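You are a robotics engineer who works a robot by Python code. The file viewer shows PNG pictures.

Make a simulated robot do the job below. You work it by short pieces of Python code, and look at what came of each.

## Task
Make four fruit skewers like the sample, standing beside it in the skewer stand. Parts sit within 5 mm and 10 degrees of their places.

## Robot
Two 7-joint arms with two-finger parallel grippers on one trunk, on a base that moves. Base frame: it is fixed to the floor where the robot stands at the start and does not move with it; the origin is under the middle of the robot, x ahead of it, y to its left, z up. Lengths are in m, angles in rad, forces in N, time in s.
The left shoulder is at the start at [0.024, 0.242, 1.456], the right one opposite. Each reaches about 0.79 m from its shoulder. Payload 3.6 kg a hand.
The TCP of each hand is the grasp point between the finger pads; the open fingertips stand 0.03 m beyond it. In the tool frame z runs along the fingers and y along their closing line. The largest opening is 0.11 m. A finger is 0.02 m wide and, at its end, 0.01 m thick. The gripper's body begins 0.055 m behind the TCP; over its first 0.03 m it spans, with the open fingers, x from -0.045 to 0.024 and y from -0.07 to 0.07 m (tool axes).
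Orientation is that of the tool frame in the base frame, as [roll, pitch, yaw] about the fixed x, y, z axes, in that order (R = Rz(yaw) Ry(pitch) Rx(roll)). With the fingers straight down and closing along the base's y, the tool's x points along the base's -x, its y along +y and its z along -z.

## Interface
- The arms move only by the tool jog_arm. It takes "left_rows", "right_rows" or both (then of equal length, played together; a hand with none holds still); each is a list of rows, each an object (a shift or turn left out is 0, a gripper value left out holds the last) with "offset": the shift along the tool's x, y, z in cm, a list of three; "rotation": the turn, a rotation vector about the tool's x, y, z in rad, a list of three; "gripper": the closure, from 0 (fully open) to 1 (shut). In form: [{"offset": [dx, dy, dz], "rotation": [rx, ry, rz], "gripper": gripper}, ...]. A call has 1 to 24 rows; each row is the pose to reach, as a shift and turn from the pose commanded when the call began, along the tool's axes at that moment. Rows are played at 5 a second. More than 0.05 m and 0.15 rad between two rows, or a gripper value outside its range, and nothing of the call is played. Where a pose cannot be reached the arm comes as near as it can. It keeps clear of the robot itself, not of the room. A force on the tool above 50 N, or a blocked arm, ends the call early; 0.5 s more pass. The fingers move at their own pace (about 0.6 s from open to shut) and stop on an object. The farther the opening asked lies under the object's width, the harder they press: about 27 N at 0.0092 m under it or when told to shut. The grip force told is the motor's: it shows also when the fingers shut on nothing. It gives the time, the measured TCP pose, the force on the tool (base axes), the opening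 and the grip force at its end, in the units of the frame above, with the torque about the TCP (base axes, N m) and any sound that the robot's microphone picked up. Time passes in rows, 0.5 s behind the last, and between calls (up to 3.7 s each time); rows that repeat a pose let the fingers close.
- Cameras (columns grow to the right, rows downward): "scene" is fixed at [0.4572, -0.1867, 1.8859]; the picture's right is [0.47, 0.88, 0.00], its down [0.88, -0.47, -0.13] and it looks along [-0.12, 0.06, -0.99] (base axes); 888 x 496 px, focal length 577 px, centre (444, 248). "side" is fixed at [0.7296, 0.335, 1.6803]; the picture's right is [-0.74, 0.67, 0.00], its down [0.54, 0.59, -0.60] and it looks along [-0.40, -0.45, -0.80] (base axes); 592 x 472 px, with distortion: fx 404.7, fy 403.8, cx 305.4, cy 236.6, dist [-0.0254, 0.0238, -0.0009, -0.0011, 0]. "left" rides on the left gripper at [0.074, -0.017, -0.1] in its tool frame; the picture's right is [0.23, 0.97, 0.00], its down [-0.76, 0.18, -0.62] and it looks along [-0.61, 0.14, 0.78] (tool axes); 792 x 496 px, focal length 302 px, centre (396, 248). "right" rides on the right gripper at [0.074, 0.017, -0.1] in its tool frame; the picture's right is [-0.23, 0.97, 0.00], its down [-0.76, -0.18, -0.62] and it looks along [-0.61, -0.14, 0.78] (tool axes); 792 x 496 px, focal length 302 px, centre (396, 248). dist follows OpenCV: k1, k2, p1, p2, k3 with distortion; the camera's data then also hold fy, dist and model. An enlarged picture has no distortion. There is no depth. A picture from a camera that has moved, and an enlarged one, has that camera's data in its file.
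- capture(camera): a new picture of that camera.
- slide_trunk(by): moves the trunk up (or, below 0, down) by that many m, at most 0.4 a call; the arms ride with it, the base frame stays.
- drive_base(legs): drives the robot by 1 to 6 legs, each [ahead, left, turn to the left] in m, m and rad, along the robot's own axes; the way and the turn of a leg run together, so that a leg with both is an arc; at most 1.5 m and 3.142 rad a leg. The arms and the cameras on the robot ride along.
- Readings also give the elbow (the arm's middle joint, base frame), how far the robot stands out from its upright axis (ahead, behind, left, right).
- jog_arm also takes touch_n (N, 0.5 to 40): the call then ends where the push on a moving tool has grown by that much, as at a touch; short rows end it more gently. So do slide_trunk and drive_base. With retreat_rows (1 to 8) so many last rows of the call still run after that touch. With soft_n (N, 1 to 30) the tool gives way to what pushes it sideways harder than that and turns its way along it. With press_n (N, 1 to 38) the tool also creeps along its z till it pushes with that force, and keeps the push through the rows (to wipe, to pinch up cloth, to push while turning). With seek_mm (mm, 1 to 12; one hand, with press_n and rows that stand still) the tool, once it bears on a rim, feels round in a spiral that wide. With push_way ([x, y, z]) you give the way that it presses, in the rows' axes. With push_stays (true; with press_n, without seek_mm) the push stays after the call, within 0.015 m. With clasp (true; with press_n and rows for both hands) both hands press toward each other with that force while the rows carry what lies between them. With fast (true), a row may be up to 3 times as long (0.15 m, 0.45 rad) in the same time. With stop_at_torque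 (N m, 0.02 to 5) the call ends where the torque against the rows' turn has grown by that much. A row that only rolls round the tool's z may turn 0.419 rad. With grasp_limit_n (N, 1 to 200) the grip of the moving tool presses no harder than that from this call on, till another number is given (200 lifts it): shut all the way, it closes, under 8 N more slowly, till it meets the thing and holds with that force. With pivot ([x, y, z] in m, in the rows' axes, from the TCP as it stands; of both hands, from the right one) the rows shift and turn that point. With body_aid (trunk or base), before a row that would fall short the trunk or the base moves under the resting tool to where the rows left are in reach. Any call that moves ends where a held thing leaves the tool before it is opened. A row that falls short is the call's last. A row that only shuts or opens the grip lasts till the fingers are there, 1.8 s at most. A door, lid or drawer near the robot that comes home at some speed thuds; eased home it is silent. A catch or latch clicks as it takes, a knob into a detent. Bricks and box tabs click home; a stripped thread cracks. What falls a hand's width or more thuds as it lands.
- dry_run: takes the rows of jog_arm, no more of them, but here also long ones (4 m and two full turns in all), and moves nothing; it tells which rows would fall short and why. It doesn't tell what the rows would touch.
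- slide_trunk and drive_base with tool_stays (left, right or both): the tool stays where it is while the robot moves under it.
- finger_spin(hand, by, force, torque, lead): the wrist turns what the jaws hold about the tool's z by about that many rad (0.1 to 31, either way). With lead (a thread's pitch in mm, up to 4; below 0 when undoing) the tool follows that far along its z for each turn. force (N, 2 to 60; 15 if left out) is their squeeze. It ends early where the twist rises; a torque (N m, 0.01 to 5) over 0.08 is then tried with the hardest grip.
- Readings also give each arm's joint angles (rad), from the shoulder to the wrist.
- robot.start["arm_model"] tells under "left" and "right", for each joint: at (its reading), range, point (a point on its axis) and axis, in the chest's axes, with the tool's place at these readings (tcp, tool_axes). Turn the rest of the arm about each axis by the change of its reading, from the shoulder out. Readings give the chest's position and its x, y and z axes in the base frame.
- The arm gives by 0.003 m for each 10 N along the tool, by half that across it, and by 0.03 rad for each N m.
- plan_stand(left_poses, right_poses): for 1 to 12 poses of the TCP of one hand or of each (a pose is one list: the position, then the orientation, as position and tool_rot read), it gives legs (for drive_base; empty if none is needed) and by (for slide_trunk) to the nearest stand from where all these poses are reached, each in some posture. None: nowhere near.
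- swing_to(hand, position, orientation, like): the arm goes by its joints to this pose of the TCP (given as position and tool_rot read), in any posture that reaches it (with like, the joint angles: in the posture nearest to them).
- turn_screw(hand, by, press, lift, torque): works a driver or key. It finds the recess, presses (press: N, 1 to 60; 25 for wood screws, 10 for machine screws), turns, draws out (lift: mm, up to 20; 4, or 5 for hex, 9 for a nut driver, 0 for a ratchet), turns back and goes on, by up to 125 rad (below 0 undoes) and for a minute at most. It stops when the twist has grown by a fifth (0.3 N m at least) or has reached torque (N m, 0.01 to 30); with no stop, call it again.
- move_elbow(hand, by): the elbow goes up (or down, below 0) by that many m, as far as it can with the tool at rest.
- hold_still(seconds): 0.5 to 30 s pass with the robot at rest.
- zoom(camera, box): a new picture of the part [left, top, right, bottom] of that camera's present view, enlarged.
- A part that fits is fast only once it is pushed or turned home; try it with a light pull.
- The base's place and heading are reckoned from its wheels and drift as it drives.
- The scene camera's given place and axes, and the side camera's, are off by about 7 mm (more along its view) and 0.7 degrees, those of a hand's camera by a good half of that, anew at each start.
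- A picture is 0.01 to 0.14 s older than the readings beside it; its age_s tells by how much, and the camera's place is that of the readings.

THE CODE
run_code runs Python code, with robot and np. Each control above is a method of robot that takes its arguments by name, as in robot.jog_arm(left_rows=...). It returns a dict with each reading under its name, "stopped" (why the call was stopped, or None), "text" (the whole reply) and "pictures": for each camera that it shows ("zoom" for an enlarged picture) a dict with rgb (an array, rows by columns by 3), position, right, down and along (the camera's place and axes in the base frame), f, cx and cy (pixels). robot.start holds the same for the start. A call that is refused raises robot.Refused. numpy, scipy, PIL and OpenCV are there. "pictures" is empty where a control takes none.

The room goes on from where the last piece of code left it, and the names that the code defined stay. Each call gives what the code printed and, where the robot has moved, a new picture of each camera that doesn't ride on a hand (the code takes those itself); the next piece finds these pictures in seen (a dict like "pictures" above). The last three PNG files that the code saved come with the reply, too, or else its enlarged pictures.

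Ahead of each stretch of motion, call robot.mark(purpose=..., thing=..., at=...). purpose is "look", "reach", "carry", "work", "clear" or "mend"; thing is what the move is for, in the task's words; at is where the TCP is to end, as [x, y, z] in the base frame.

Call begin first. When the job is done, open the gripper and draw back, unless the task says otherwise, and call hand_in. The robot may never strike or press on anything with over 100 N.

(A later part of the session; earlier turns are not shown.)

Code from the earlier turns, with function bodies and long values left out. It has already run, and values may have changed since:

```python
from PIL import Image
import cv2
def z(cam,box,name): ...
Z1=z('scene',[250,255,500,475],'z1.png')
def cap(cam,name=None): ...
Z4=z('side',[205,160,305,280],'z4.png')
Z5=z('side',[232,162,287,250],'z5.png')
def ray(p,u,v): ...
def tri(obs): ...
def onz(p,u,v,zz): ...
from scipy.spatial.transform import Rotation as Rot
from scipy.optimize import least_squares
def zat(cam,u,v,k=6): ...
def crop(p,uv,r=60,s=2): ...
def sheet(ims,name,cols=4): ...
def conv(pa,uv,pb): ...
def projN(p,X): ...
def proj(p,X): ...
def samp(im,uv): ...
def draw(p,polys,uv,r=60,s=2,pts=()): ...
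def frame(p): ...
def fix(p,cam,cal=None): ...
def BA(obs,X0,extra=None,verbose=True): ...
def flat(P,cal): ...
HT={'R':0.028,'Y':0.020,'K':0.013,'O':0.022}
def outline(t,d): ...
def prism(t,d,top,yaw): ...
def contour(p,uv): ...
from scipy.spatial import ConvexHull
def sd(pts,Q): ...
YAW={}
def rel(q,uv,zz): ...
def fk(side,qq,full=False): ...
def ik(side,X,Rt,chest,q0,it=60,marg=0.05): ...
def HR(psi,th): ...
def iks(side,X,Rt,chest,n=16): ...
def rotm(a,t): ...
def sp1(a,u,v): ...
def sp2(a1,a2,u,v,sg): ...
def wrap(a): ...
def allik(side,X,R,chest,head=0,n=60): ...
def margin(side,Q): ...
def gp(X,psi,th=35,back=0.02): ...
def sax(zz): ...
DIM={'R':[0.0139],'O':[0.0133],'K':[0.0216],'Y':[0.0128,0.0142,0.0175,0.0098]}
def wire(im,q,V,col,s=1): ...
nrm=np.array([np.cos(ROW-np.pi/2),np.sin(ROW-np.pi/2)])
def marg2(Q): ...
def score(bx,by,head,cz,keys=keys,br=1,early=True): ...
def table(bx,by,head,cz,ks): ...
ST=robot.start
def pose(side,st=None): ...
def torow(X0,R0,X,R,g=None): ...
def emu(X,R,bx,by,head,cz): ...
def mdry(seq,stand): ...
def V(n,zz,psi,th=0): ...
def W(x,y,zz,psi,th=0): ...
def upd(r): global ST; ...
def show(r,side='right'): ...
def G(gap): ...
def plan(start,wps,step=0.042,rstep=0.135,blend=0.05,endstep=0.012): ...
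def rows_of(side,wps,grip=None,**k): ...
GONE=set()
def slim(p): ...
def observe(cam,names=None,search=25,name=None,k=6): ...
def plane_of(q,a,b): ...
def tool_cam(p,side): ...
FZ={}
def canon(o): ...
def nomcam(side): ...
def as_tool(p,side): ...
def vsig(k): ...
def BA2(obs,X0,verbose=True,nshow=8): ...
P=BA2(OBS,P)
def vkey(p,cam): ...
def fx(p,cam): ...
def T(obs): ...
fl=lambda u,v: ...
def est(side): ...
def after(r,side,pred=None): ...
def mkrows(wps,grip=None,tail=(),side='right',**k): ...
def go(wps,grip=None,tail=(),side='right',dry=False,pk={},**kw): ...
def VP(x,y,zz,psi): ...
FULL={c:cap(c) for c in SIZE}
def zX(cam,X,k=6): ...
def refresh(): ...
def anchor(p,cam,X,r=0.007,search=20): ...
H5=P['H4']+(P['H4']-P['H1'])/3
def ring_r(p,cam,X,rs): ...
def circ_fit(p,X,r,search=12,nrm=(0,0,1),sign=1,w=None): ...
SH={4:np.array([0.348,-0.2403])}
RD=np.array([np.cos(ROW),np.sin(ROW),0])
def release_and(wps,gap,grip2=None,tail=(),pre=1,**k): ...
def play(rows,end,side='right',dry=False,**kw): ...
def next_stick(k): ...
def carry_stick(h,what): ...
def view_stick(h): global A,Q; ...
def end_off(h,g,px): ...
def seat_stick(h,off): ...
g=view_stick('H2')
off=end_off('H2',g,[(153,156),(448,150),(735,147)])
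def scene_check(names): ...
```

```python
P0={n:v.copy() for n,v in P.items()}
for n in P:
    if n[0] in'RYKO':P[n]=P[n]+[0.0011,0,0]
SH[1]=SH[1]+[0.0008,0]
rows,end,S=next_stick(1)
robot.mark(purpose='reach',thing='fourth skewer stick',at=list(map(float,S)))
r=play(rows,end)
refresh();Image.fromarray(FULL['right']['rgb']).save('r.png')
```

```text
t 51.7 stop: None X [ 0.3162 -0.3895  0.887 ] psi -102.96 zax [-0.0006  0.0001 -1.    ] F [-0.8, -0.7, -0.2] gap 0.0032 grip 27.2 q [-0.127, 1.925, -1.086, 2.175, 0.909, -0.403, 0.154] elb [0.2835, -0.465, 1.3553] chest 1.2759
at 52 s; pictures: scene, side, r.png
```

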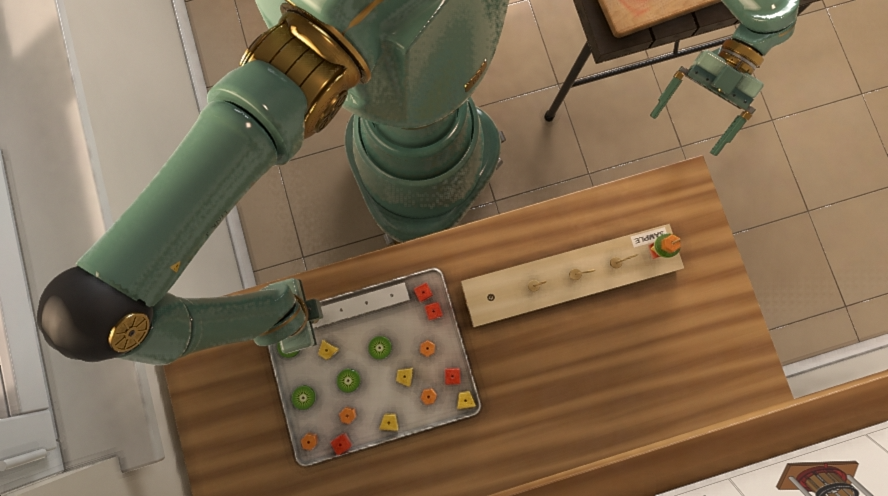

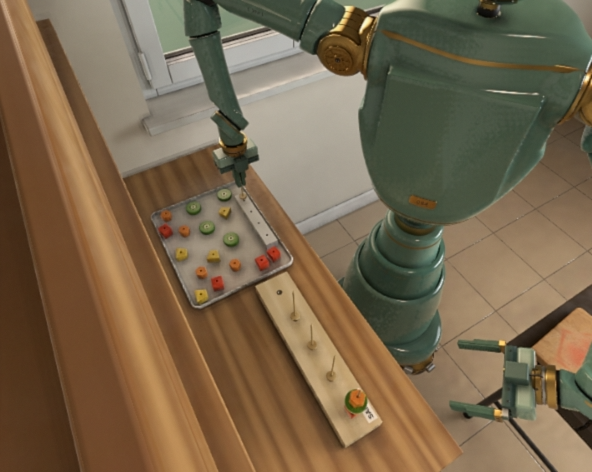

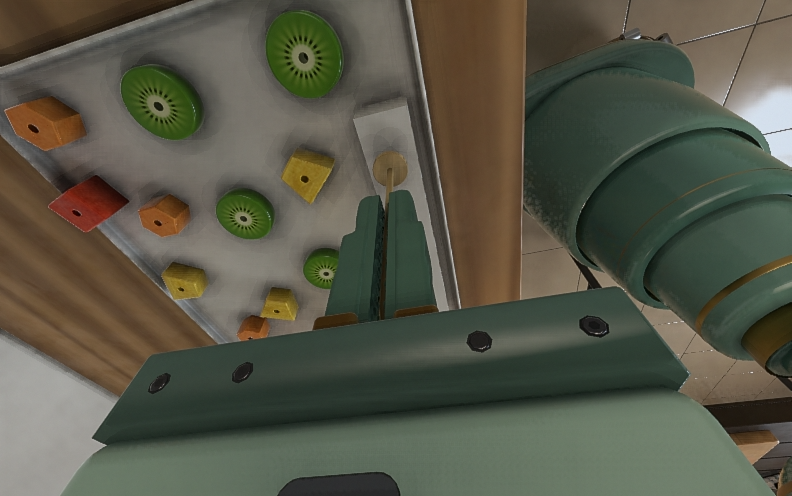

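```python
carry_stick('H1','fourth skewer stick')
```

```text
t 55.2 stop: None X [ 0.4436 -0.0755  0.9305] psi -102.96 zax [ 0.0016 -0.0004 -1.    ] F [0.4, -0.1, 0.0] gap 0.0032 grip 27.1 q [-1.127, 2.489, 0.501, 1.998, 1.717, -0.808, 0.515] elb [0.4274, -0.2599, 1.3462] chest 1.2774
["right joints allow a turn about the tool's z of: [2.443, -3.491]"]
at 55 s; pictures: scene, side
```

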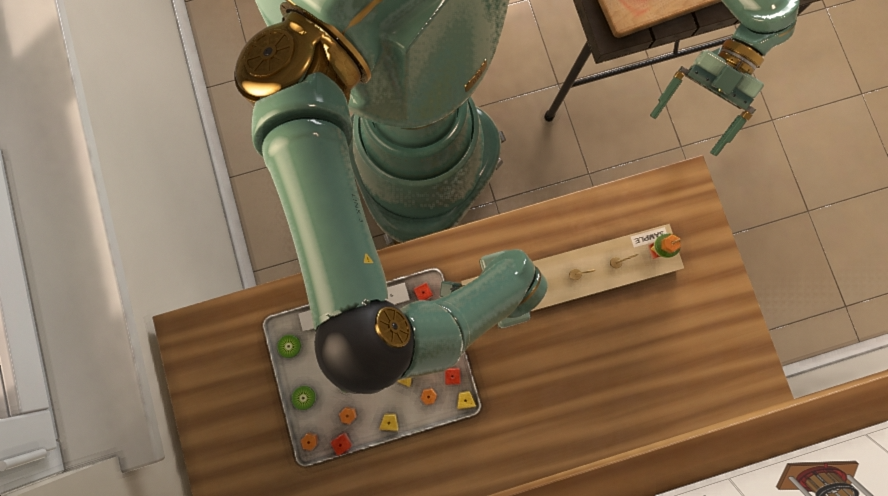

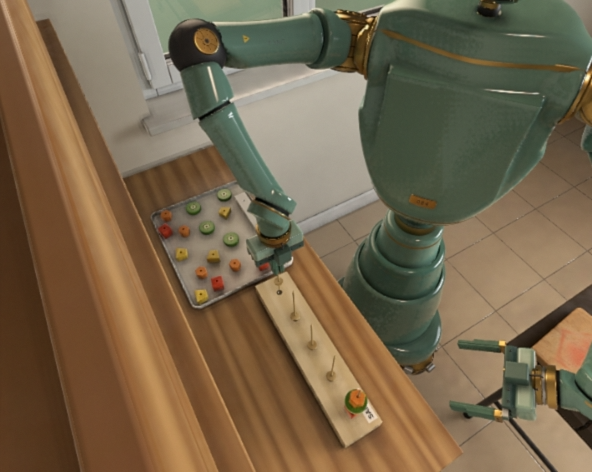

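```python
g=view_stick('H1')
```

```text
left [-13.9   0.7] 0.8 ring [394.3 172.2] guess [386.6 236.9]
side [ 0.1 -0.2] 0.86 ring [295.3 260.2] guess [292.7 240.8]
right [-9.2 -4. ] 0.95 ring [389.8 183.8] guess [385.4 231.9]
at 55 s; pictures: s.png
```

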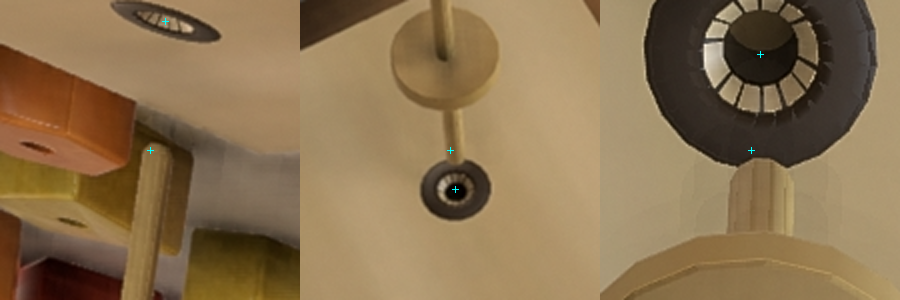

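```python
off=end_off('H1',g,[(157,157),(455,155),(762,189)])
assert np.linalg.norm(off[:2])<0.004
seat_stick('H1',off)
```

```text
off [ 0.7579  2.0884 17.6991] [np.float64(0.1), np.float64(0.1), np.float64(0.1)]
12 rows: right hand would fall short: row 7, 8, 9, 10, 11, 12 (row 7: joint 1, 2 at its end (1 is at the shoulder); short by 0.006 m and 0.0 rad; another posture of the arm reaches the last pose; with body_aid the robot looks for a place from which the rows are in reach)
Traceback (most recent call last):
  File "code55", line 3, in <module>
    seat_stick('H1',off)
    ~~~~~~~~~~^^^^^^^^^^
  File "code47", line 10, in seat_stick
    r=go([(Xa-[0,0,off[2]-0.008],R,0.005),(Xa-[0,0,dz-0.005],R,0.0045),(Xa-[0,0,dz+0.003],R,0.002)],pk=dict(blend=0.002),touch_n=4)
  File "code37", line 20, in go
    raise RuntimeError('not run')
RuntimeError: not run
at 55 s; pictures: scene, side
```

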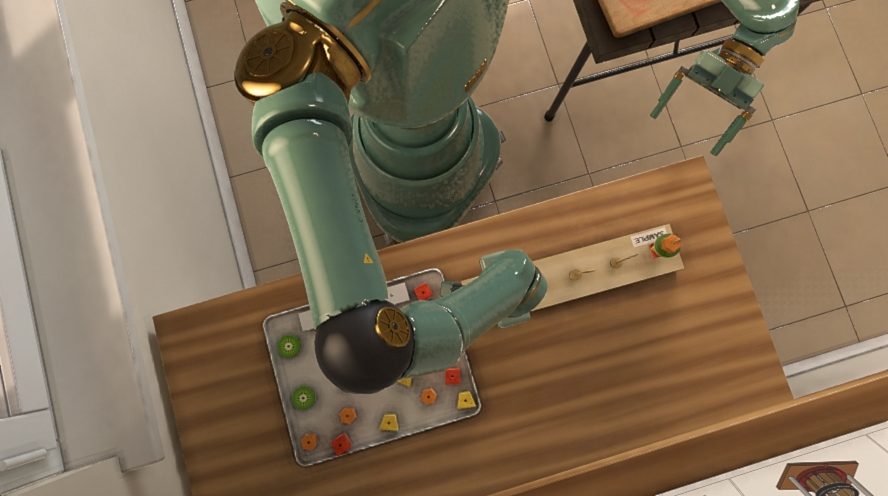

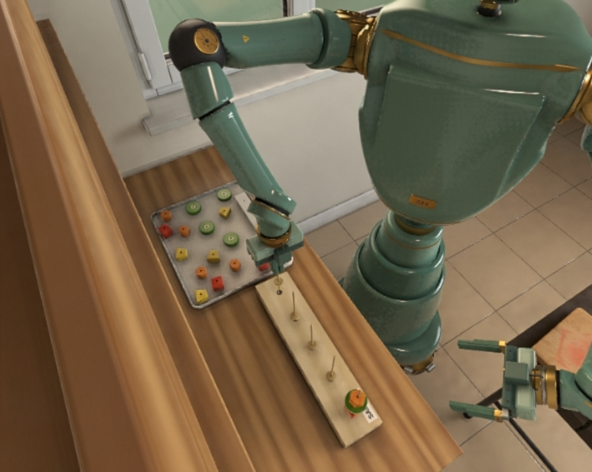

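```python
print(ST['chest position'],ST['chest axes'])
def chest_at(cz):
    t=(1.455-cz)/(1.455-1.2766);pos=np.array([-0.0148,-0.0038,0])+t*np.array([0.0204,0.0101,0]);pos[2]=cz
    return pos,rotm([0,0,1],0.437)[0]@rotm([0,1,0],0.0121+t*0.0668)[0]
def ikc(X,R,cz,n=200):
    pos,Rc=chest_at(cz);Q_,E=allik('right',Rc.T@(np.array(X)-pos),Rc.T@R,np.zeros(3),0,n);return Q_,E@Rc.T+pos
X,R=est('right')
for cz in(1.277,1.26,1.245,1.23):
    o=[]
    for dz in(0,0.01,0.02,0.03,0.043):
        Q_,E=ikc(X-[0,0,dz],R,cz,600);s=(Q_[:,1]>1.8)&(Q_[:,5]<0)&(Q_[:,0]<0)
        o.append(round(float(margin('right',Q_[s]).max()),3) if s.any() else None)
    print(cz,o)
FL_=P['R1'][2]-0.028;print('floor',FL_)
chk={'H1t hi':gp([*P['H1'][:2],0.965],-13,28),'H1t lo':gp([*P['H1'][:2],0.83],-13,28),'H4t hi':gp([*P['H4'][:2],0.965],-13,28),'H4t lo':gp([*P['H4'][:2],0.83],-13,28),'R1':gp([*P['R1'][:2],0.78],-1,28),'R1hi':gp([*P['R1'][:2],0.84],-1,28),'R4':gp([*P['R4'][:2],0.78],4,28),
'H4v':gp([*P['H4'][:2],0.85],-77,0),'O4':gp([*P['O4'][:2],0.775],-101,0),'Y3':gp([*P['Y3'][:2],0.773],-123,0),'Y4':gp([*P['Y4'][:2],0.773],-109,0),'K3':gp([*P['K3'][:2],0.773],-109,0),'K4':gp([*P['K4'][:2],0.773],-109,0),'K4hi':gp([*P['K4'][:2],0.81],-109,0)}
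for n,(X_,R_) in chk.items():
    o=[]
    for cz in(1.245,1.277,1.30,1.32,1.34):
        Q_,E=ikc(X_,R_,cz);s=(Q_[:,5]<0)&(Q_[:,1]<1.57)
        o.append('%.2f q4=%.2f'%(margin('right',Q_[s]).max(),Q_[0,3]) if s.any() else '     -      ')
    print('%-7s'%n,' | '.join(o))
```

```text
[0.0071, 0.0078, 1.2774] [[0.9035, 0.4213, -0.0789], [-0.4226, 0.9063, -0.0001], [0.0715, 0.0334, 0.9969]]
1.277 [0.041, 0.019, None, None, None]
1.26 [0.085, 0.063, 0.04, 0.017, None]
1.245 [0.122, 0.1, 0.078, 0.056, 0.029]
1.23 [0.157, 0.136, 0.115, 0.093, 0.068]
floor 0.7625054417886376
H1t hi  0.14 q4=2.37 | 0.20 q4=2.31 | 0.25 q4=2.26 | 0.30 q4=2.22 | 0.35 q4=2.16
H1t lo  0.41 q4=2.10 | 0.51 q4=2.00 | 0.59 q4=1.92 | 0.66 q4=1.85 | 0.74 q4=1.77
H4t hi  0.59 q4=1.47 | 0.58 q4=1.41 | 0.56 q4=1.36 | 0.55 q4=1.31 | 0.53 q4=1.25
H4t lo  0.51 q4=1.21 | 0.47 q4=1.08 | 0.43 q4=0.97 | 0.38 q4=0.85 | 0.32 q4=0.70
R1      0.27 q4=2.24 | 0.39 q4=2.12 | 0.48 q4=2.03 | 0.57 q4=1.95 | 0.65 q4=1.86
R1hi    0.07 q4=2.44 | 0.18 q4=2.33 | 0.27 q4=2.25 | 0.34 q4=2.17 | 0.42 q4=2.10
R4      0.80 q4=1.41 | 0.87 q4=1.29 | 0.85 q4=1.18 | 0.77 q4=1.08 | 0.70 q4=0.97
H4v     0.57 q4=1.03 | 0.51 q4=0.89 | 0.46 q4=0.77 | 0.40 q4=0.62 | 0.28 q4=0.37
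O4      0.98 q4=1.01 | 0.82 q4=0.85 | 0.66 q4=0.70 | 0.47 q4=0.50 |      -      
Y3      1.20 q4=1.24 | 1.06 q4=1.10 | 0.95 q4=0.98 | 0.82 q4=0.86 | 0.67 q4=0.70
Y4      1.16 q4=1.20 | 1.02 q4=1.05 | 0.89 q4=0.92 | 0.75 q4=0.79 | 0.57 q4=0.60
K3      0.93 q4=1.44 | 0.99 q4=1.33 | 1.04 q4=1.23 | 1.07 q4=1.14 | 1.00 q4=1.04
K4      0.72 q4=1.79 | 0.72 q4=1.69 | 0.91 q4=1.60 | 0.98 q4=1.53 | 1.07 q4=1.45
K4hi    0.63 q4=1.89 | 0.72 q4=1.80 | 0.71 q4=1.73 | 0.73 q4=1.66 | 0.92 q4=1.59
at 55 s; pictures: none, as the robot has not moved
```

```python
X,R=est('right');r=go([(X-[off[0],off[1],0.004],R,0.004)])
z0=est('right')[0][2]
r=robot.slide_trunk(by=-0.038,touch_n=4);after(r,'right');show(r);print('down',(z0-pose('right')[0][2])*1000,'expected',off[2]*1000+21-4)
def disc_check(h):
    refresh();p=zX('left',P[h]+[0,0,0.02],6);q=dict(fx(p,'left'));c,s,E=circ_fit(q,P[h],0.0073,30);d=c-proj(q,P[h]);q['cx']+=d[0];q['cy']+=d[1];im=p['rgb'].copy();t=np.linspace(0,2*np.pi,50)
    for hh,rr in((0,0.0073),(0.0145,0.0105),(0.0185,0.0105)):
        for u in projN(q,P[h]+np.c_[rr*np.cos(t),rr*np.sin(t),hh+0*t]):cv2.circle(im,tuple(np.round(u).astype(int)),0,(0,255,255),-1)
    Image.fromarray(im[::-1,::-1]).save('a.png')
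disc_check('H1')
```

```text
t 56.2 stop: None X [ 0.4431 -0.0771  0.9258] psi -102.96 zax [ 0.0016 -0.0004 -1.    ] F [0.2, 0.4, -0.3] gap 0.0032 grip 26.6 q [-1.14, 2.487, 0.497, 1.993, 1.702, -0.799, 0.517] elb [0.43, -0.2598, 1.3413] chest 1.2774
["right joints allow a turn about the tool's z of: [2.443, -3.491]"]
t 59.2 stop: the force on the tool changed by as much as was asked; the commanded pose is now the measured one X [ 0.4418 -0.0774  0.891 ] psi -102.96 zax [-0.0006  0.0001 -1.    ] F [-0.4, 0.2, 1.6] gap 0.0032 grip 27.3 q [-1.047, 2.559, 0.391, 2.035, 1.679, -0.684, 0.538] elb [0.4349, -0.2383, 1.3243] chest 1.2394
down 35.039999999999964 expected 34.699099732964356
at 59 s; pictures: scene, side, a.png
```

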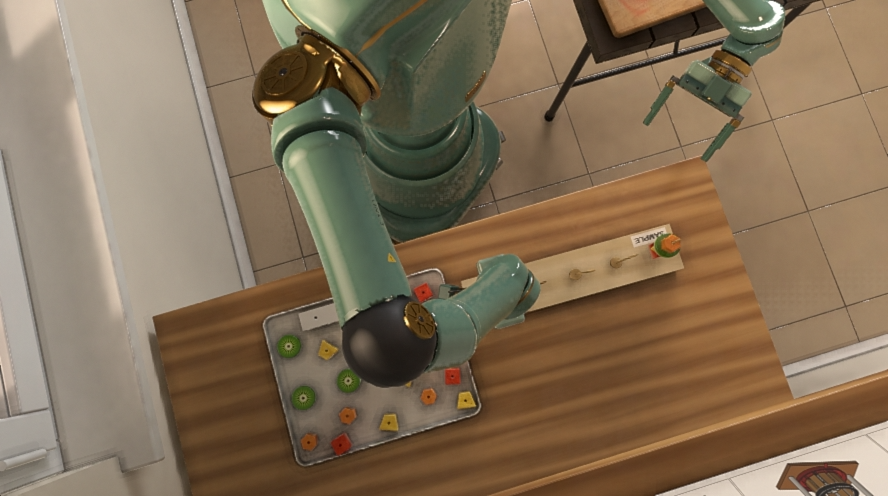

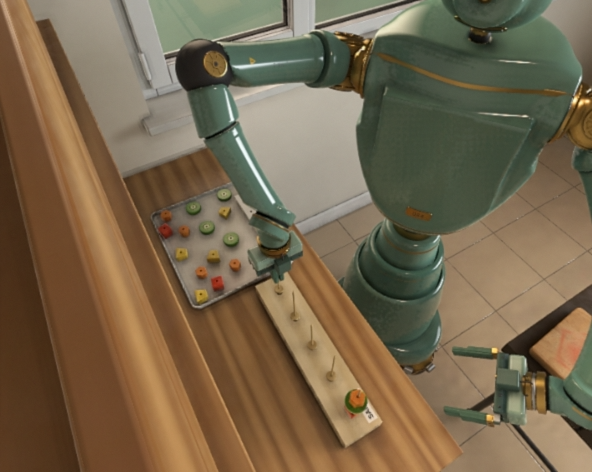

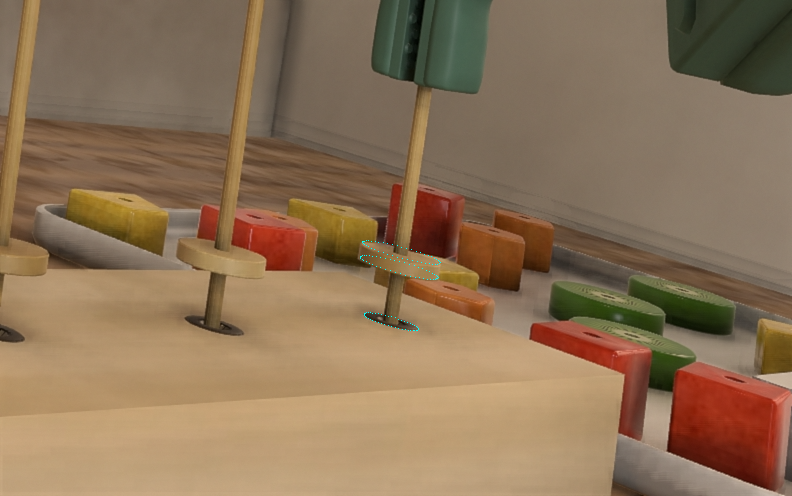

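```python
qs=fx(Z1,'scene');qd=fx(Z4,'side')
def line3(q1,a1,b1,q2,a2,b2,fix_axis,vals):
    n1,c1=plane_of(q1,a1,b1);n2,c2=plane_of(q2,a2,b2);return [np.linalg.solve(np.array([n1,n2,np.eye(3)[fix_axis]]),[n1@c1,n2@c2,v]) for v in vals]
print('holder corners',[T([('scene',Z1,*a),('side',Z5,*b)]) for a,b in(((513,62),(393,421)),((523,103),(335,447)))])
pL=zX('left',[0.6,-0.2,0.775],6);im=pL['rgb'].copy();Image.fromarray(im[::-1,::-1]).save('a.png')
pS=zX('side',[0.52,-0.2,0.775],5);Image.fromarray(pS['rgb']).save('b.png')
im=Z1['rgb'].copy();Image.fromarray(cv2.resize(im[10:400,480:720],None,fx=2.2,fy=2.2,interpolation=cv2.INTER_CUBIC)).save('c.png')
```

```text
holder corners [(array([ 0.3396, -0.2049,  0.7923]), [0.3, 0.3]), (array([ 0.373 , -0.213 ,  0.7921]), [1.8, 1.8])]
at 59 s; pictures: a.png, b.png, c.png
```

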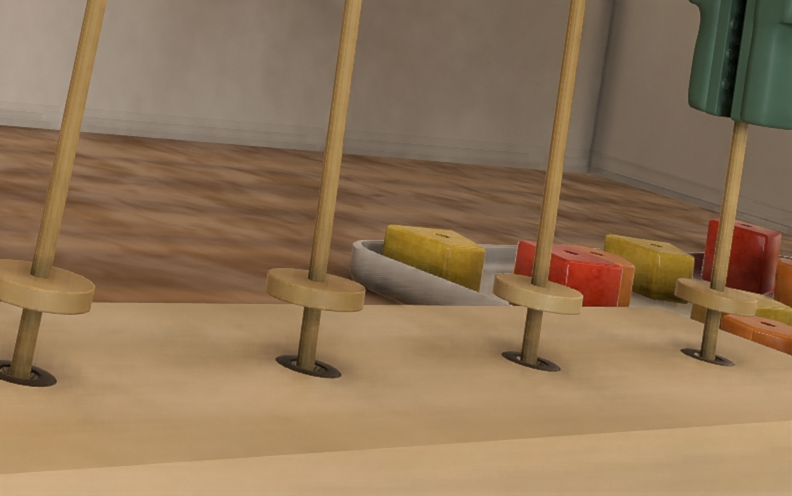

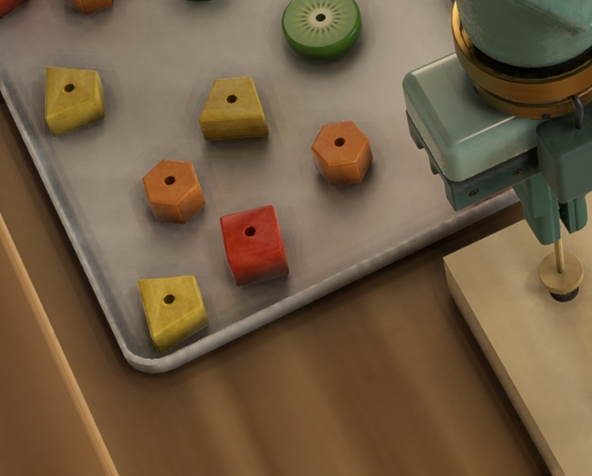

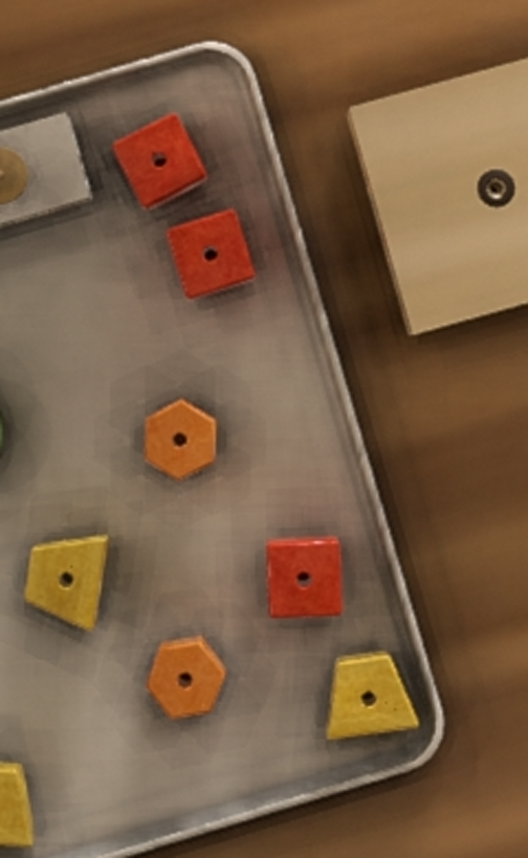

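```python
q=fix(as_tool(FZ['b'],'right'),'right')
for uv in[(322,178),(368,166),(420,157),(470,173),(545,262),(590,321),(688,326),(790,430)]:
    o,d=ray(q,*uv);X=o+d*(0.0095-o[0])/d[0];print(uv,((X[1]-0.0551)*1000).round(1),((0.03-X[2])*1000).round(1))
far=line3(qs,(300,469),(665,358),fx(pS,'side'),(3,88),(126,352),1,[-0.5,-0.22]);print('far rim',far)
zr=np.mean([f[2] for f in far])
lef=line3(qs,(598,48),(679,333),fx(pS,'side'),(170,361),(510,194),0,[0.36,0.6]);print('left rim',lef)
for nm,pts in(('near',[(215,134),(575,32)]),('right',[(195,165),(266,460)]),('far',[(300,469),(665,358)]),('left',[(598,48),(679,333)])):
    Xs=[onz(qs,*p_,zr)+[0.0011,0,0] for p_ in pts];print(nm,[(round(float(X[:2]@nrm),4),round(float(X@RD),4)) for X in Xs])
for n in P:print(n,round(float(P[n][:2]@nrm),4),round(float(P[n]@RD),4),end='; ')
```

```text
(322, 178) 0.0 0.4
(368, 166) 3.5 0.0
(420, 157) 7.1 0.3
(470, 173) 9.4 4.3
(545, 262) 9.4 18.4
(590, 321) 9.2 26.4
(688, 326) 13.9 29.0
(790, 430) 14.2 41.1
far rim [array([ 0.5567, -0.5   ,  0.765 ]), array([ 0.617 , -0.22  ,  0.7643])]
left rim [array([ 0.36  , -0.1346,  0.7741]), array([ 0.6   , -0.1883,  0.7677])]
near [(0.3661, -0.3889), (0.3646, -0.0662)]
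right [(0.3873, -0.4115), (0.6406, -0.4101)]
far [(0.6553, -0.3846), (0.6513, -0.067)]
left [(0.3835, -0.0507), (0.6348, -0.0499)]
H1 0.4483 0.0247; H2 0.4486 0.1067; H3 0.449 0.1886; H4 0.4492 0.2705; K1 0.4827 -0.2056; K2 0.5261 -0.279; K3 0.5338 -0.3684; K4 0.4326 -0.3724; O1 0.5085 -0.1177; O2 0.5953 -0.1395; O3 0.5874 -0.2949; O4 0.614 -0.3753; R1 0.4035 -0.0968; R2 0.4435 -0.0875; R3 0.5712 -0.086; R4 0.6339 -0.3188; Y1 0.4602 -0.3032; Y2 0.5474 -0.1733; Y3 0.6211 -0.2235; Y4 0.621 -0.0746;
at 59 s; pictures: none, as the robot has not moved
```

```python
q=dict(fx(pL,'left'));c,s,E=circ_fit(q,P['H2'],0.0073,30);d=c-proj(q,P['H2']);q['cx']+=d[0];q['cy']+=d[1];print(d,s)
im=pL['rgb'].copy()
def NR(n_,r_,z_): return np.r_[n_*nrm+r_*RD[:2],z_]
for zz,col in((0.7725,(255,0,255)),(0.7775,(0,255,255))):
    for pts in([NR(0.6505,r_,zz) for r_ in np.linspace(-0.066,-0.2,40)],[NR(n_,-0.0505,zz) for n_ in np.linspace(0.635,0.5,40)]):
        for u in projN(q,np.array(pts)):cv2.circle(im,tuple(np.round(u).astype(int)),0,col,-1)
for u in projN(q,prism('Y',DIM['Y'],P['Y4'],YAW['Y4'])):cv2.drawMarker(im,tuple(np.round(u).astype(int)),(255,255,255),cv2.MARKER_CROSS,5,1)
Image.fromarray(cv2.resize(im[::-1,::-1][190:340,330:630],None,fx=3,fy=3,interpolation=cv2.INTER_CUBIC)).save('a.png')
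```

```text
[-5.5126  1.4393] 0.7494473197165511
at 59 s; pictures: a.png
```

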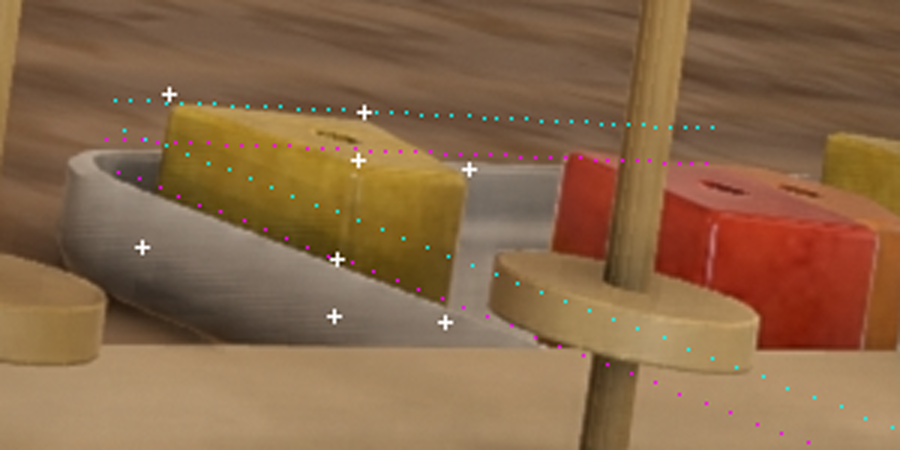

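```python
FLOOR=0.7625
for n,a in dict(R1=89.0,R2=79.3,R3=63.8,R4=3.7).items(): YAW[n]=np.radians(a)
def red_pose(xy,ztop,psi,th=28):
    """the finger axis meets the red's hole axis 0.008 short of the fingertips; lowest fingertip corner 17 mm under its top"""
    R=HR(psi,th);t=np.radians(th);zg=ztop-0.017+0.0095*np.sin(t)+0.008*np.cos(t)
    return np.r_[xy[:2],zg]-0.022*R[:,2],R
def ldry(seq):
    X0,R0=est('right');return robot.dry_run(right_rows=[torow(X0,R0,*s[:2]) for s in seq])['text'][:200]
X,R=est('right');g4=red_pose(P['R4'],0.7905,3.7);up=lambda s,dz:(s[0]+[0,0,dz],s[1])
print(ldry([(X-0.07*RD+[0,0,0.03],R),up(g4,0.07),g4,up(g4,0.07),red_pose(P['H1'],0.98,-13),red_pose(P['H4'],0.98,-13),red_pose(P['H4'],0.85,-13)]))
for nm,s in(('R1',red_pose(P['R1'],0.7905,89)),('R1 up',red_pose(P['R1'],0.87,89)),('H1 hi',red_pose(P['H1'],0.975,77)),('H1 lo',red_pose(P['H1'],0.841,77)),('R4 pre',up(g4,0.06)),('R3 pre',up(red_pose(P['R3'],0.7905,-26.2),0.06))):
    Q_,E=ikc(*s,1.305,24);print(nm)
    for a,e in zip(Q_,E):
        if a[5]<0 and a[1]<1.6 and a[2]<0.6:print('   ',a.round(2),e.round(2))
```

```text
every row is in reach
R1
    [ 1.21  1.19 -2.34  1.79  0.99 -0.06  3.  ] [ 0.34 -0.41  1.23]
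    [ 1.04  1.24 -2.12  1.79  1.33 -0.15  2.64] [ 0.33 -0.43  1.22]
    [ 0.86  1.27 -1.9   1.79  1.4  -0.22  2.55] [ 0.32 -0.43  1.21]
    [ 0.68  1.28 -1.67  1.79  1.43 -0.29  2.51] [ 0.3  -0.44  1.21]
    [ 0.49  1.28 -1.45  1.79  1.45 -0.35  2.48] [ 0.29 -0.45  1.2 ]
    [ 0.31  1.26 -1.23  1.79  1.46 -0.42  2.46] [ 0.28 -0.45  1.19]
    [ 0.13  1.24 -1.    1.79  1.47 -0.49  2.44] [ 0.27 -0.46  1.18]
    [-0.04  1.19 -0.78  1.79  1.47 -0.58  2.43] [ 0.25 -0.46  1.17]
    [-0.18  1.11 -0.56  1.79  1.47 -0.7   2.41] [ 0.23 -0.46  1.15]
    [-0.3   0.99 -0.33  1.79  1.46 -0.87  2.38] [ 0.19 -0.45  1.13]
    [-0.37  0.8  -0.11  1.79  1.45 -1.1   2.35] [ 0.16 -0.44  1.09]
    [-0.37  0.55  0.11  1.79  1.42 -1.39  2.3 ] [ 0.11 -0.39  1.05]
    [-0.3   0.27  0.33  1.79  1.37 -1.71  2.24] [ 0.09 -0.33  1.02]
    [-0.18  0.03  0.56  1.79  1.3  -1.99  2.16] [ 0.08 -0.25  1.  ]
R1 up
    [ 1.43  1.44 -2.34  2.05  1.39 -0.35  2.7 ] [ 0.3  -0.46  1.27]
    [ 1.23  1.46 -2.12  2.05  1.4  -0.39  2.68] [ 0.3  -0.46  1.27]
    [ 1.02  1.47 -1.9   2.05  1.42 -0.42  2.67] [ 0.29 -0.47  1.26]
    [ 0.81  1.47 -1.67  2.05  1.43 -0.44  2.66] [ 0.29 -0.47  1.26]
    [ 0.6   1.47 -1.45  2.05  1.43 -0.47  2.65] [ 0.28 -0.47  1.25]
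    [ 0.4   1.47 -1.23  2.05  1.44 -0.49  2.64] [ 0.28 -0.47  1.25]
    [ 0.19  1.46 -1.    2.05  1.45 -0.52  2.63] [ 0.27 -0.47  1.25]
    [-0.01  1.44 -0.78  2.05  1.46 -0.56  2.62] [ 0.27 -0.48  1.24]
    [-0.21  1.4  -0.56  2.05  1.47 -0.62  2.61] [ 0.26 -0.48  1.23]
    [-0.38  1.33 -0.33  2.05  1.49 -0.72  2.6 ] [ 0.24 -0.48  1.22]
    [-0.49  1.16 -0.11  2.05  1.51 -0.92  2.58] [ 0.2  -0.48  1.18]
    [-0.49  0.84  0.11  2.05  1.53 -1.31  2.56] [ 0.15 -0.45  1.11]
    [-0.38  0.43  0.33  2.05  1.55 -1.82  2.54] [ 0.1  -0.37  1.04]
    [-0.21  0.09  0.56  2.05  1.57 -2.3   2.54] [ 0.09 -0.27  1.  ]
H1 hi
    [ 1.83  1.22 -2.34  2.16  1.36 -0.65 -2.83] [ 0.36 -0.41  1.31]
    [ 1.64  1.27 -2.12  2.16  1.39 -0.74 -2.86] [ 0.35 -0.42  1.29]
    [ 1.45  1.3  -1.9   2.16  1.41 -0.81 -2.88] [ 0.34 -0.43  1.27]
    [ 1.25  1.31 -1.67  2.16  1.43 -0.88 -2.89] [ 0.34 -0.43  1.26]
    [ 1.05  1.31 -1.45  2.16  1.44 -0.94 -2.9 ] [ 0.33 -0.43  1.25]
    [ 0.86  1.3  -1.23  2.16  1.45 -1.   -2.91] [ 0.32 -0.43  1.23]
    [ 0.66  1.27 -1.    2.16  1.47 -1.07 -2.92] [ 0.32 -0.44  1.22]
    [ 0.48  1.22 -0.78  2.16  1.48 -1.16 -2.93] [ 0.31 -0.44  1.2 ]
    [ 0.31  1.14 -0.56  2.16  1.5  -1.29 -2.94] [ 0.29 -0.43  1.17]
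    [ 0.16  0.99 -0.33  2.16  1.52 -1.48 -2.96] [ 0.27 -0.42  1.13]
    [ 0.08  0.75 -0.11  2.16  1.55 -1.79 -2.97] [ 0.24 -0.38  1.07]
    [ 0.08  0.39  0.11  2.16  1.6  -2.23 -2.96] [ 0.2  -0.3   1.02]
    [ 0.16  0.01  0.33  2.16  1.71 -2.77 -2.89] [ 0.18 -0.19  1.  ]
H1 lo
    [ 1.44  0.99 -2.34  1.84  0.77 -0.31 -2.5 ] [ 0.39 -0.35  1.25]
    [ 1.28  1.05 -2.12  1.84  0.97 -0.4  -2.74] [ 0.38 -0.37  1.23]
    [ 1.11  1.09 -1.9   1.84  1.07 -0.49 -2.88] [ 0.36 -0.38  1.21]
    [ 0.94  1.11 -1.67  1.84  1.13 -0.58 -2.96] [ 0.35 -0.39  1.19]
    [ 0.02  0.72 -0.33  1.84  1.26 -1.28  2.95] [ 0.22 -0.38  1.06]
    [-0.04  0.5  -0.11  1.84  1.24 -1.51  2.86] [ 0.18 -0.34  1.03]
    [-0.04  0.24  0.11  1.84  1.19 -1.75  2.74] [ 0.15 -0.28  1.  ]
    [ 0.02 -0.03  0.33  1.84  1.09 -1.97  2.6 ] [ 0.13 -0.2   0.99]
    [ 0.13 -0.25  0.56  1.84  0.96 -2.1   2.42] [ 0.13 -0.13  1.  ]
R4 pre
    [ 1.38  1.49 -2.34  1.42  0.97 -0.14 -2.1 ] [ 0.29 -0.47  1.27]
    [ 1.18  1.51 -2.12  1.42  1.04 -0.15 -2.18] [ 0.28 -0.47  1.27]
    [ 0.98  1.51 -1.9   1.42  1.08 -0.17 -2.23] [ 0.28 -0.47  1.27]
    [ 0.77  1.51 -1.67  1.42  1.11 -0.18 -2.27] [ 0.28 -0.47  1.27]
    [ 0.56  1.51 -1.45  1.42  1.14 -0.2  -2.31] [ 0.28 -0.48  1.26]
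    [ 0.35  1.51 -1.23  1.42  1.16 -0.21 -2.34] [ 0.27 -0.48  1.26]
    [ 0.15  1.5  -1.    1.42  1.18 -0.23 -2.37] [ 0.27 -0.48  1.26]
    [-0.05  1.49 -0.78  1.42  1.21 -0.25 -2.41] [ 0.27 -0.48  1.26]
    [-0.24  1.47 -0.56  1.42  1.24 -0.28 -2.45] [ 0.26 -0.48  1.25]
    [-0.41  1.43 -0.33  1.42  1.27 -0.33 -2.51] [ 0.25 -0.48  1.24]
    [-0.52  1.34 -0.11  1.42  1.29 -0.44 -2.6 ] [ 0.23 -0.49  1.23]
    [-0.52  1.16  0.11  1.42  1.29 -0.64 -2.72] [ 0.2  -0.48  1.19]
    [-0.41  0.91  0.33  1.42  1.24 -0.93 -2.85] [ 0.17 -0.46  1.13]
    [-0.24  0.67  0.56  1.42  1.14 -1.21 -2.99] [ 0.16 -0.41  1.07]
R3 pre
    [ 1.49  0.96 -2.34  1.77  0.96 -1.15 -0.55] [ 0.4  -0.35  1.25]
    [ 1.33  1.02 -2.12  1.77  0.95 -1.23 -0.63] [ 0.38 -0.36  1.23]
    [ 1.17  1.06 -1.9   1.77  0.95 -1.3  -0.7 ] [ 0.37 -0.38  1.22]
    [ 1.    1.08 -1.67  1.77  0.94 -1.36 -0.76] [ 0.36 -0.39  1.2 ]
    [ 0.83  1.08 -1.45  1.77  0.92 -1.41 -0.82] [ 0.34 -0.39  1.18]
    [ 0.66  1.06 -1.23  1.77  0.91 -1.47 -0.88] [ 0.33 -0.4   1.16]
    [ 0.5   1.02 -1.    1.77  0.88 -1.52 -0.96] [ 0.31 -0.4   1.14]
    [ 0.35  0.95 -0.78  1.77  0.85 -1.58 -1.04] [ 0.29 -0.39  1.12]
    [ 0.21  0.85 -0.56  1.77  0.8  -1.64 -1.15] [ 0.27 -0.38  1.09]
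    [ 0.11  0.7  -0.33  1.77  0.72 -1.7  -1.31] [ 0.24 -0.36  1.06]
    [ 0.06  0.49 -0.11  1.77  0.59 -1.74 -1.52] [ 0.21 -0.33  1.03]
    [ 0.06  0.24  0.11  1.77  0.42 -1.73 -1.79] [ 0.18 -0.27  1.  ]
    [ 0.11 -0.01  0.33  1.77  0.23 -1.66 -2.09] [ 0.16 -0.2   0.99]
    [ 0.21 -0.22  0.56  1.77  0.05 -1.55 -2.38] [ 0.16 -0.13  1.  ]
at 59 s; pictures: scene, side
```

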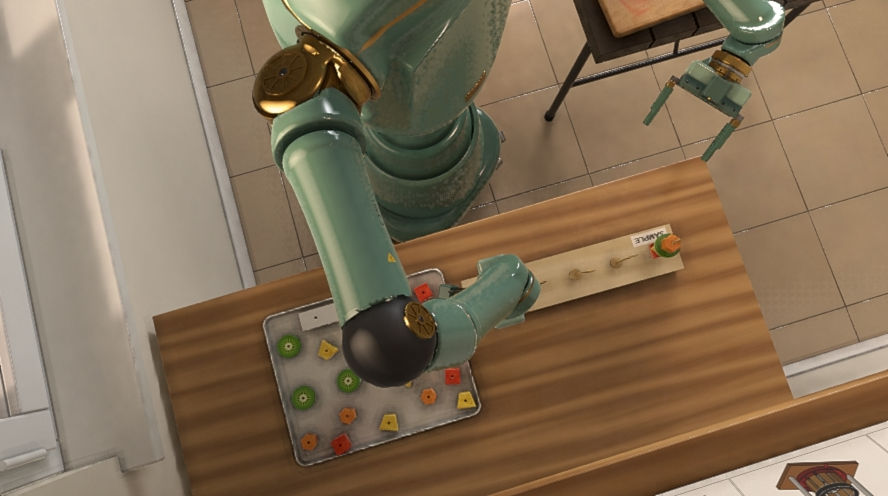

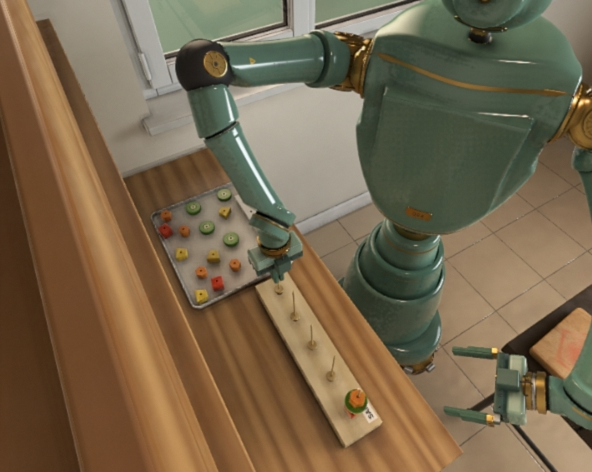

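```python
DIM={'R':[0.014],'O':[0.0134],'K':[0.0218],'Y':[0.0129,0.0143,0.0178,0.0099]}
def boxpts(lo,hi,st=0.004):
    ax=[np.linspace(a,b,max(2,int(np.ceil((b-a)/st))+1)) for a,b in zip(lo,hi)];g=np.stack(np.meshgrid(*ax,indexing='ij'),-1).reshape(-1,3)
    return g[(np.isclose(g,lo)|np.isclose(g,hi)).any(1)]
BODY=np.r_[boxpts([-0.024,-0.07,-0.085],[0.024,0.07,-0.055],0.006),boxpts([-0.03,-0.072,-0.115],[0.03,0.072,-0.085],0.008),boxpts([-0.048,-0.018,-0.11],[-0.024,0.018,-0.055],0.006),boxpts([0.066,0.0,-0.132],[0.104,0.04,-0.09],0.008),boxpts([-0.045,-0.045,-0.22],[0.045,0.045,-0.115],0.012)]
def handpts(gap):
    g=gap/2;F=np.r_[boxpts([-0.01,g,0.003],[0.01,g+0.0096,0.03],0.003),boxpts([-0.011,g,-0.055],[0.011,g+0.0145,0.003],0.005)]
    return np.r_[F,F*[1,-1,1],BODY]
def sd_prism(pts,poly,ztop,zbot=0.0):
    e=ConvexHull(poly).equations;d=(pts[:,:2]@e[:,:2].T+e[:,2]).max(1);h=np.maximum(pts[:,2]-ztop,zbot-pts[:,2])
    return np.where((d>0)&(h>0),np.hypot(d,h),np.maximum(d,h))
def rect(n0,n1,r0,r1): return np.array([NR(a,b,0)[:2] for a in(n0,n1) for b in(r0,r1)])
STACK={h:[] for h in('H1','H2','H3','H4')};STACK['H5']=list('RYKO');P['H5']=H5;TIPZ=0.9365
def obstacles(skip=()):
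    O={n:(prism(n[0],DIM[n[0]],P[n],YAW[n])[:,:2],P[n][2],0) for n in P if n[0] in'RYKO' and n not in GONE}
    O['rimF']=(rect(0.646,0.654,-0.413,-0.048),0.7728,0);O['rimN']=(rect(0.362,0.370,-0.413,-0.048),0.7728,0);O['rimL']=(rect(0.362,0.654,-0.056,-0.048),0.7728,0);O['rimR']=(rect(0.362,0.654,-0.413,-0.405),0.7728,0)
    O['holder']=(rect(0.376,0.412,-0.336,-0.124),0.7915,0);O['stand']=(rect(0.403,0.495,-0.016,0.395),0.7945,0);O['floor']=(rect(0.29,0.8,-0.7,0.52),FLOOR,0);O['shelf']=(rect(0.65,0.9,-0.8,0.6),1.3,1.22)
    c=np.array([[np.cos(a),np.sin(a)] for a in np.radians(30*np.arange(12))])
    for h in STACK:
        O['stick'+h]=(P[h][:2]+0.007*c,TIPZ,0)
        if STACK[h]:O['fruit'+h]=(P[h][:2]+0.026*c,0.813+sum(HT[t] for t in STACK[h]),0.813)
    return {k:v for k,v in O.items() if k not in skip}
def clear(poses_,gap,skip=(),held=None,n=3):
    O=obstacles(skip);best={}
    for i,s in enumerate(poses_):
        hp=handpts(gap[i] if np.ndim(gap) else gap)
        if held is not None:hp=np.r_[hp,held]
        pts=hp@s[1].T+s[0]
        for k,(poly,zt,zb) in O.items():
            d=sd_prism(pts,poly,zt,zb).min()
            if d<best.get(k,(9,))[0]:best[k]=(d,i)
    return [(k,round(float(v[0])*1000,1),v[1]) for k,v in sorted(best.items(),key=lambda kv:kv[1][0])[:n]]
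DEPTH={'Y':0.009,'K':0.0095,'O':0.014}
def v_pose(xy,ztop,psi,t): return np.r_[xy[:2],ztop-DEPTH[t]+0.03],HR(psi,0)
for n,psi in(('R4',3.7),('R3',-26.2),('R2',-10.7),('R1',89)):
    print(n,psi,clear([red_pose(P[n],0.7905,psi)],0.038,[n]));GONE.add(n)
for n,psi in(('Y3',-123.2),('Y4',-109.4),('Y2',-217.4),('Y1',-149.7)):
    print(n,psi,clear([v_pose(P[n],P[n][2],psi,'Y')],0.038,[n]));GONE.add(n)
for n in('K1','K2','K3','K4'):
    print(n,clear([v_pose(P[n],P[n][2],-103,'K')],0.054,[n]));GONE.add(n)
for n,a in dict(O1=58.2,O2=40.7,O3=18.9,O4=19.1).items():
    YAW[n]=np.radians(a);print(n,[(round(psi),clear([v_pose(P[n],P[n][2],psi,'O')],0.038,[n],n=1)) for psi in(a-90,a-150,a-210)])
GONE.clear()
for h in('H4','H1'):print(h,clear([red_pose(P[h],0.841,-13)],0.038,['stick'+h]),clear([red_pose(P[h],0.841,-13)],0.038))
```

```text
R4 3.7 [('rimF', 4.8, 0), ('O3', 10.3, 0), ('floor', 10.8, 0)]
R3 -26.2 [('rimL', 1.1, 0), ('floor', 10.8, 0), ('O2', 14.8, 0)]
R2 -10.7 [('rimL', 3.2, 0), ('R1', 8.0, 0), ('floor', 10.8, 0)]
R1 89 [('holder', 5.5, 0), ('rimN', 6.3, 0), ('floor', 10.8, 0)]
Y3 -123.2 [('rimF', 0.8, 0), ('floor', 11.1, 0), ('Y2', 43.8, 0)]
Y4 -109.4 [('rimF', 0.7, 0), ('rimL', 5.4, 0), ('floor', 11.0, 0)]
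Y2 -217.4 [('floor', 11.0, 0), ('O2', 12.3, 0), ('K1', 23.1, 0)]
Y1 -149.7 [('floor', 11.0, 0), ('holder', 19.5, 0), ('K2', 32.9, 0)]
K1 [('floor', 3.5, 0), ('holder', 29.2, 0), ('K2', 41.7, 0)]
K2 [('floor', 3.5, 0), ('O3', 10.6, 0), ('K3', 59.9, 0)]
K3 [('floor', 3.4, 0), ('O4', 22.5, 0), ('rimR', 26.5, 0)]
K4 [('floor', 3.5, 0), ('rimR', 22.5, 0), ('holder', 25.3, 0)]
O1 [(-32, [('floor', 8.0, 0)]), (-92, [('floor', 8.0, 0)]), (-152, [('floor', 8.0, 0)])]
O2 [(-49, [('floor', 8.0, 0)]), (-109, [('floor', 8.0, 0)]), (-169, [('floor', 8.0, 0)])]
O3 [(-71, [('floor', 8.0, 0)]), (-131, [('floor', 8.0, 0)]), (-191, [('floor', 8.0, 0)])]
O4 [(-71, [('rimF', 2.4, 0)]), (-131, [('rimF', 2.0, 0)]), (-191, [('rimR', 0.7, 0)])]
H4 [('stickH5', 12.1, 0), ('stickH3', 12.2, 0), ('fruitH5', 12.9, 0)] [('stickH4', 8.2, 0), ('stickH5', 12.1, 0), ('stickH3', 12.2, 0)]
H1 [('stickH2', 12.1, 0), ('stand', 29.3, 0), ('floor', 61.3, 0)] [('stickH1', 8.2, 0), ('stickH2', 12.1, 0), ('stand', 29.3, 0)]
at 59 s; pictures: none, as the robot has not moved
```

```python
def pathcheck(wps,gap,skip=(),held=None,**k):
    pl=plan(est('right'),wps,**k);return len(pl),clear(pl,gap,skip,held)
X,R=est('right');g4=red_pose(P['R4'],0.7905,3.7)
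wps=[(X-0.05*RD+[0,0,0.02],R),(np.array([0.50,-0.33,0.895]),HR(-40,17)),up(g4,0.04)]
print(pathcheck(wps,0.04,blend=0.04))
rows,end=release_and(wps,0.040,blend=0.04)
robot.mark(purpose='reach',thing='red piece for the first skewer',at=list(map(float,g4[0])))
r=play(rows,end)
refresh();Image.fromarray(FULL['right']['rgb']).save('r.png')
```

```text
(17, [('stickH1', 14.1, 0), ('R4', 23.5, 16), ('O3', 33.0, 16)])
t 64.1 stop: None X [ 0.5392 -0.4517  0.843 ] psi 3.68 zax [ 0.4703  0.0338 -0.8819] F [-0.5, 0.2, 0.3] gap 0.04 grip 0.1 q [-0.4, 1.752, -0.593, 1.573, 0.389, -0.08, -1.438] elb [0.304, -0.4633, 1.2586] chest 1.2384
at 64 s; pictures: scene, side, r.png
```

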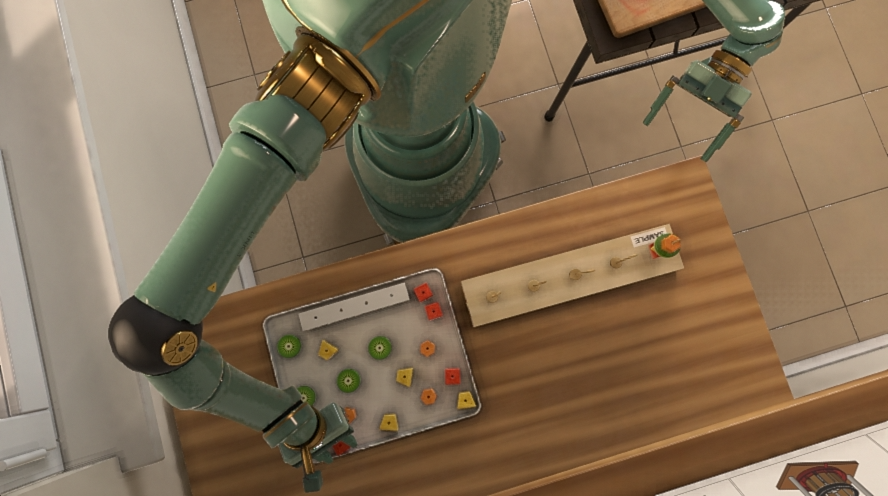

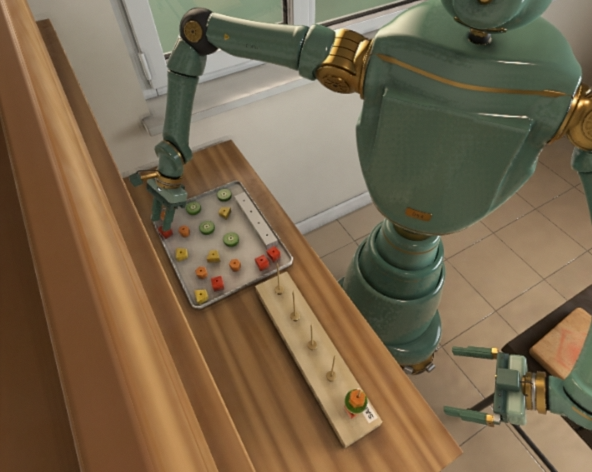

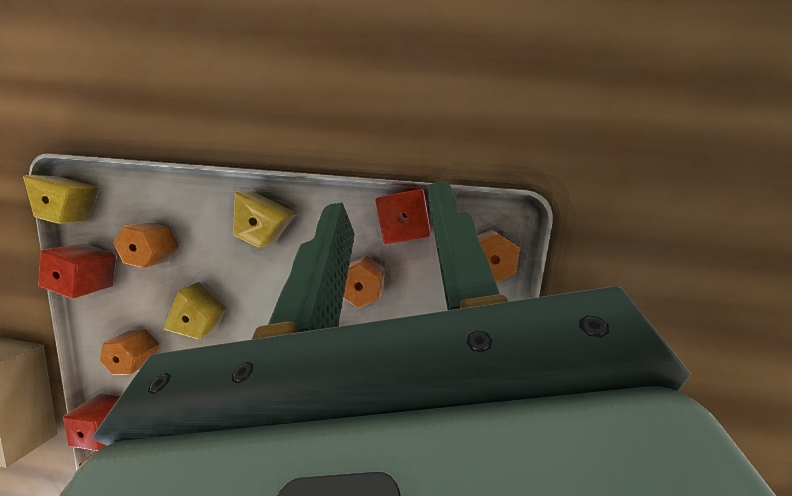

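```python
MOUNT=fix(nomcam('right'),'right');MM=frame(MOUNT)
def locate(names=None,show_sheet=False):
    """true TCP pose in the pieces' frame, from the hand camera"""
    o,ims,full=observe('right',names,search=22);C=[canon(a) for a in o]
    if show_sheet:sheet(ims,'s.png',8)
    q=fix(full,'right');pos,M=q['position'],frame(q);xy=np.array([c['xy'] for c in C]);Pn=np.array([P[c['n']] for c in C])
    def res(x):
        d=(Pn-pos-x[:3])@(Rot.from_rotvec(x[3:]).as_matrix()@M);return np.r_[((d[:,:2]-xy*d[:,2:])/0.0001).ravel(),x[:3]/0.0012,x[3:]/0.003]
    s=least_squares(res,np.zeros(6),loss='cauchy',f_scale=2,x_scale=0.001);e=np.linalg.norm(s.fun[:-6].reshape(-1,2),axis=1)*0.1
    M2=Rot.from_rotvec(s.x[3:]).as_matrix()@M;R=M2@MM.T;X=pos+s.x[:3]-R@MOUNT['position']
    Xe,Re=est('right');print('seen',{c['n']:round(float(v),2) for c,v in zip(C,e)},'true-est mm',((X-Xe)*1000).round(1),'mrad',(Rot.from_matrix(R@Re.T).as_rotvec()*1000).round(1))
    locate.corr=s.x;return X,R
def camnow(p,X,R):
    q=fix(as_tool(p,'right'),'right');q=dict(q);q['position']=X+R@q['position']
    for k in('right','down','along'):q[k]=R@q[k]
    return q
def overlay(n,X,R,name='a.png',k=4):
    p=zX('right',P[n],k);im=p['rgb'].copy();wire(im,camnow(p,X,R),prism(n[0],DIM[n[0]],P[n],YAW[n]),(0,255,255));Image.fromarray(im).save(name)
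Xt,Rt=locate();overlay('R4',Xt,Rt)
```

```text
seen {'O2': 0.01, 'O3': 0.02, 'R3': 0.03, 'Y2': 0.04, 'Y3': 0.01, 'Y4': 0.04} true-est mm [ 1.6  2.7 -1.6] mrad [ 4.2 -2.3  0.9]
at 64 s; pictures: a.png
```

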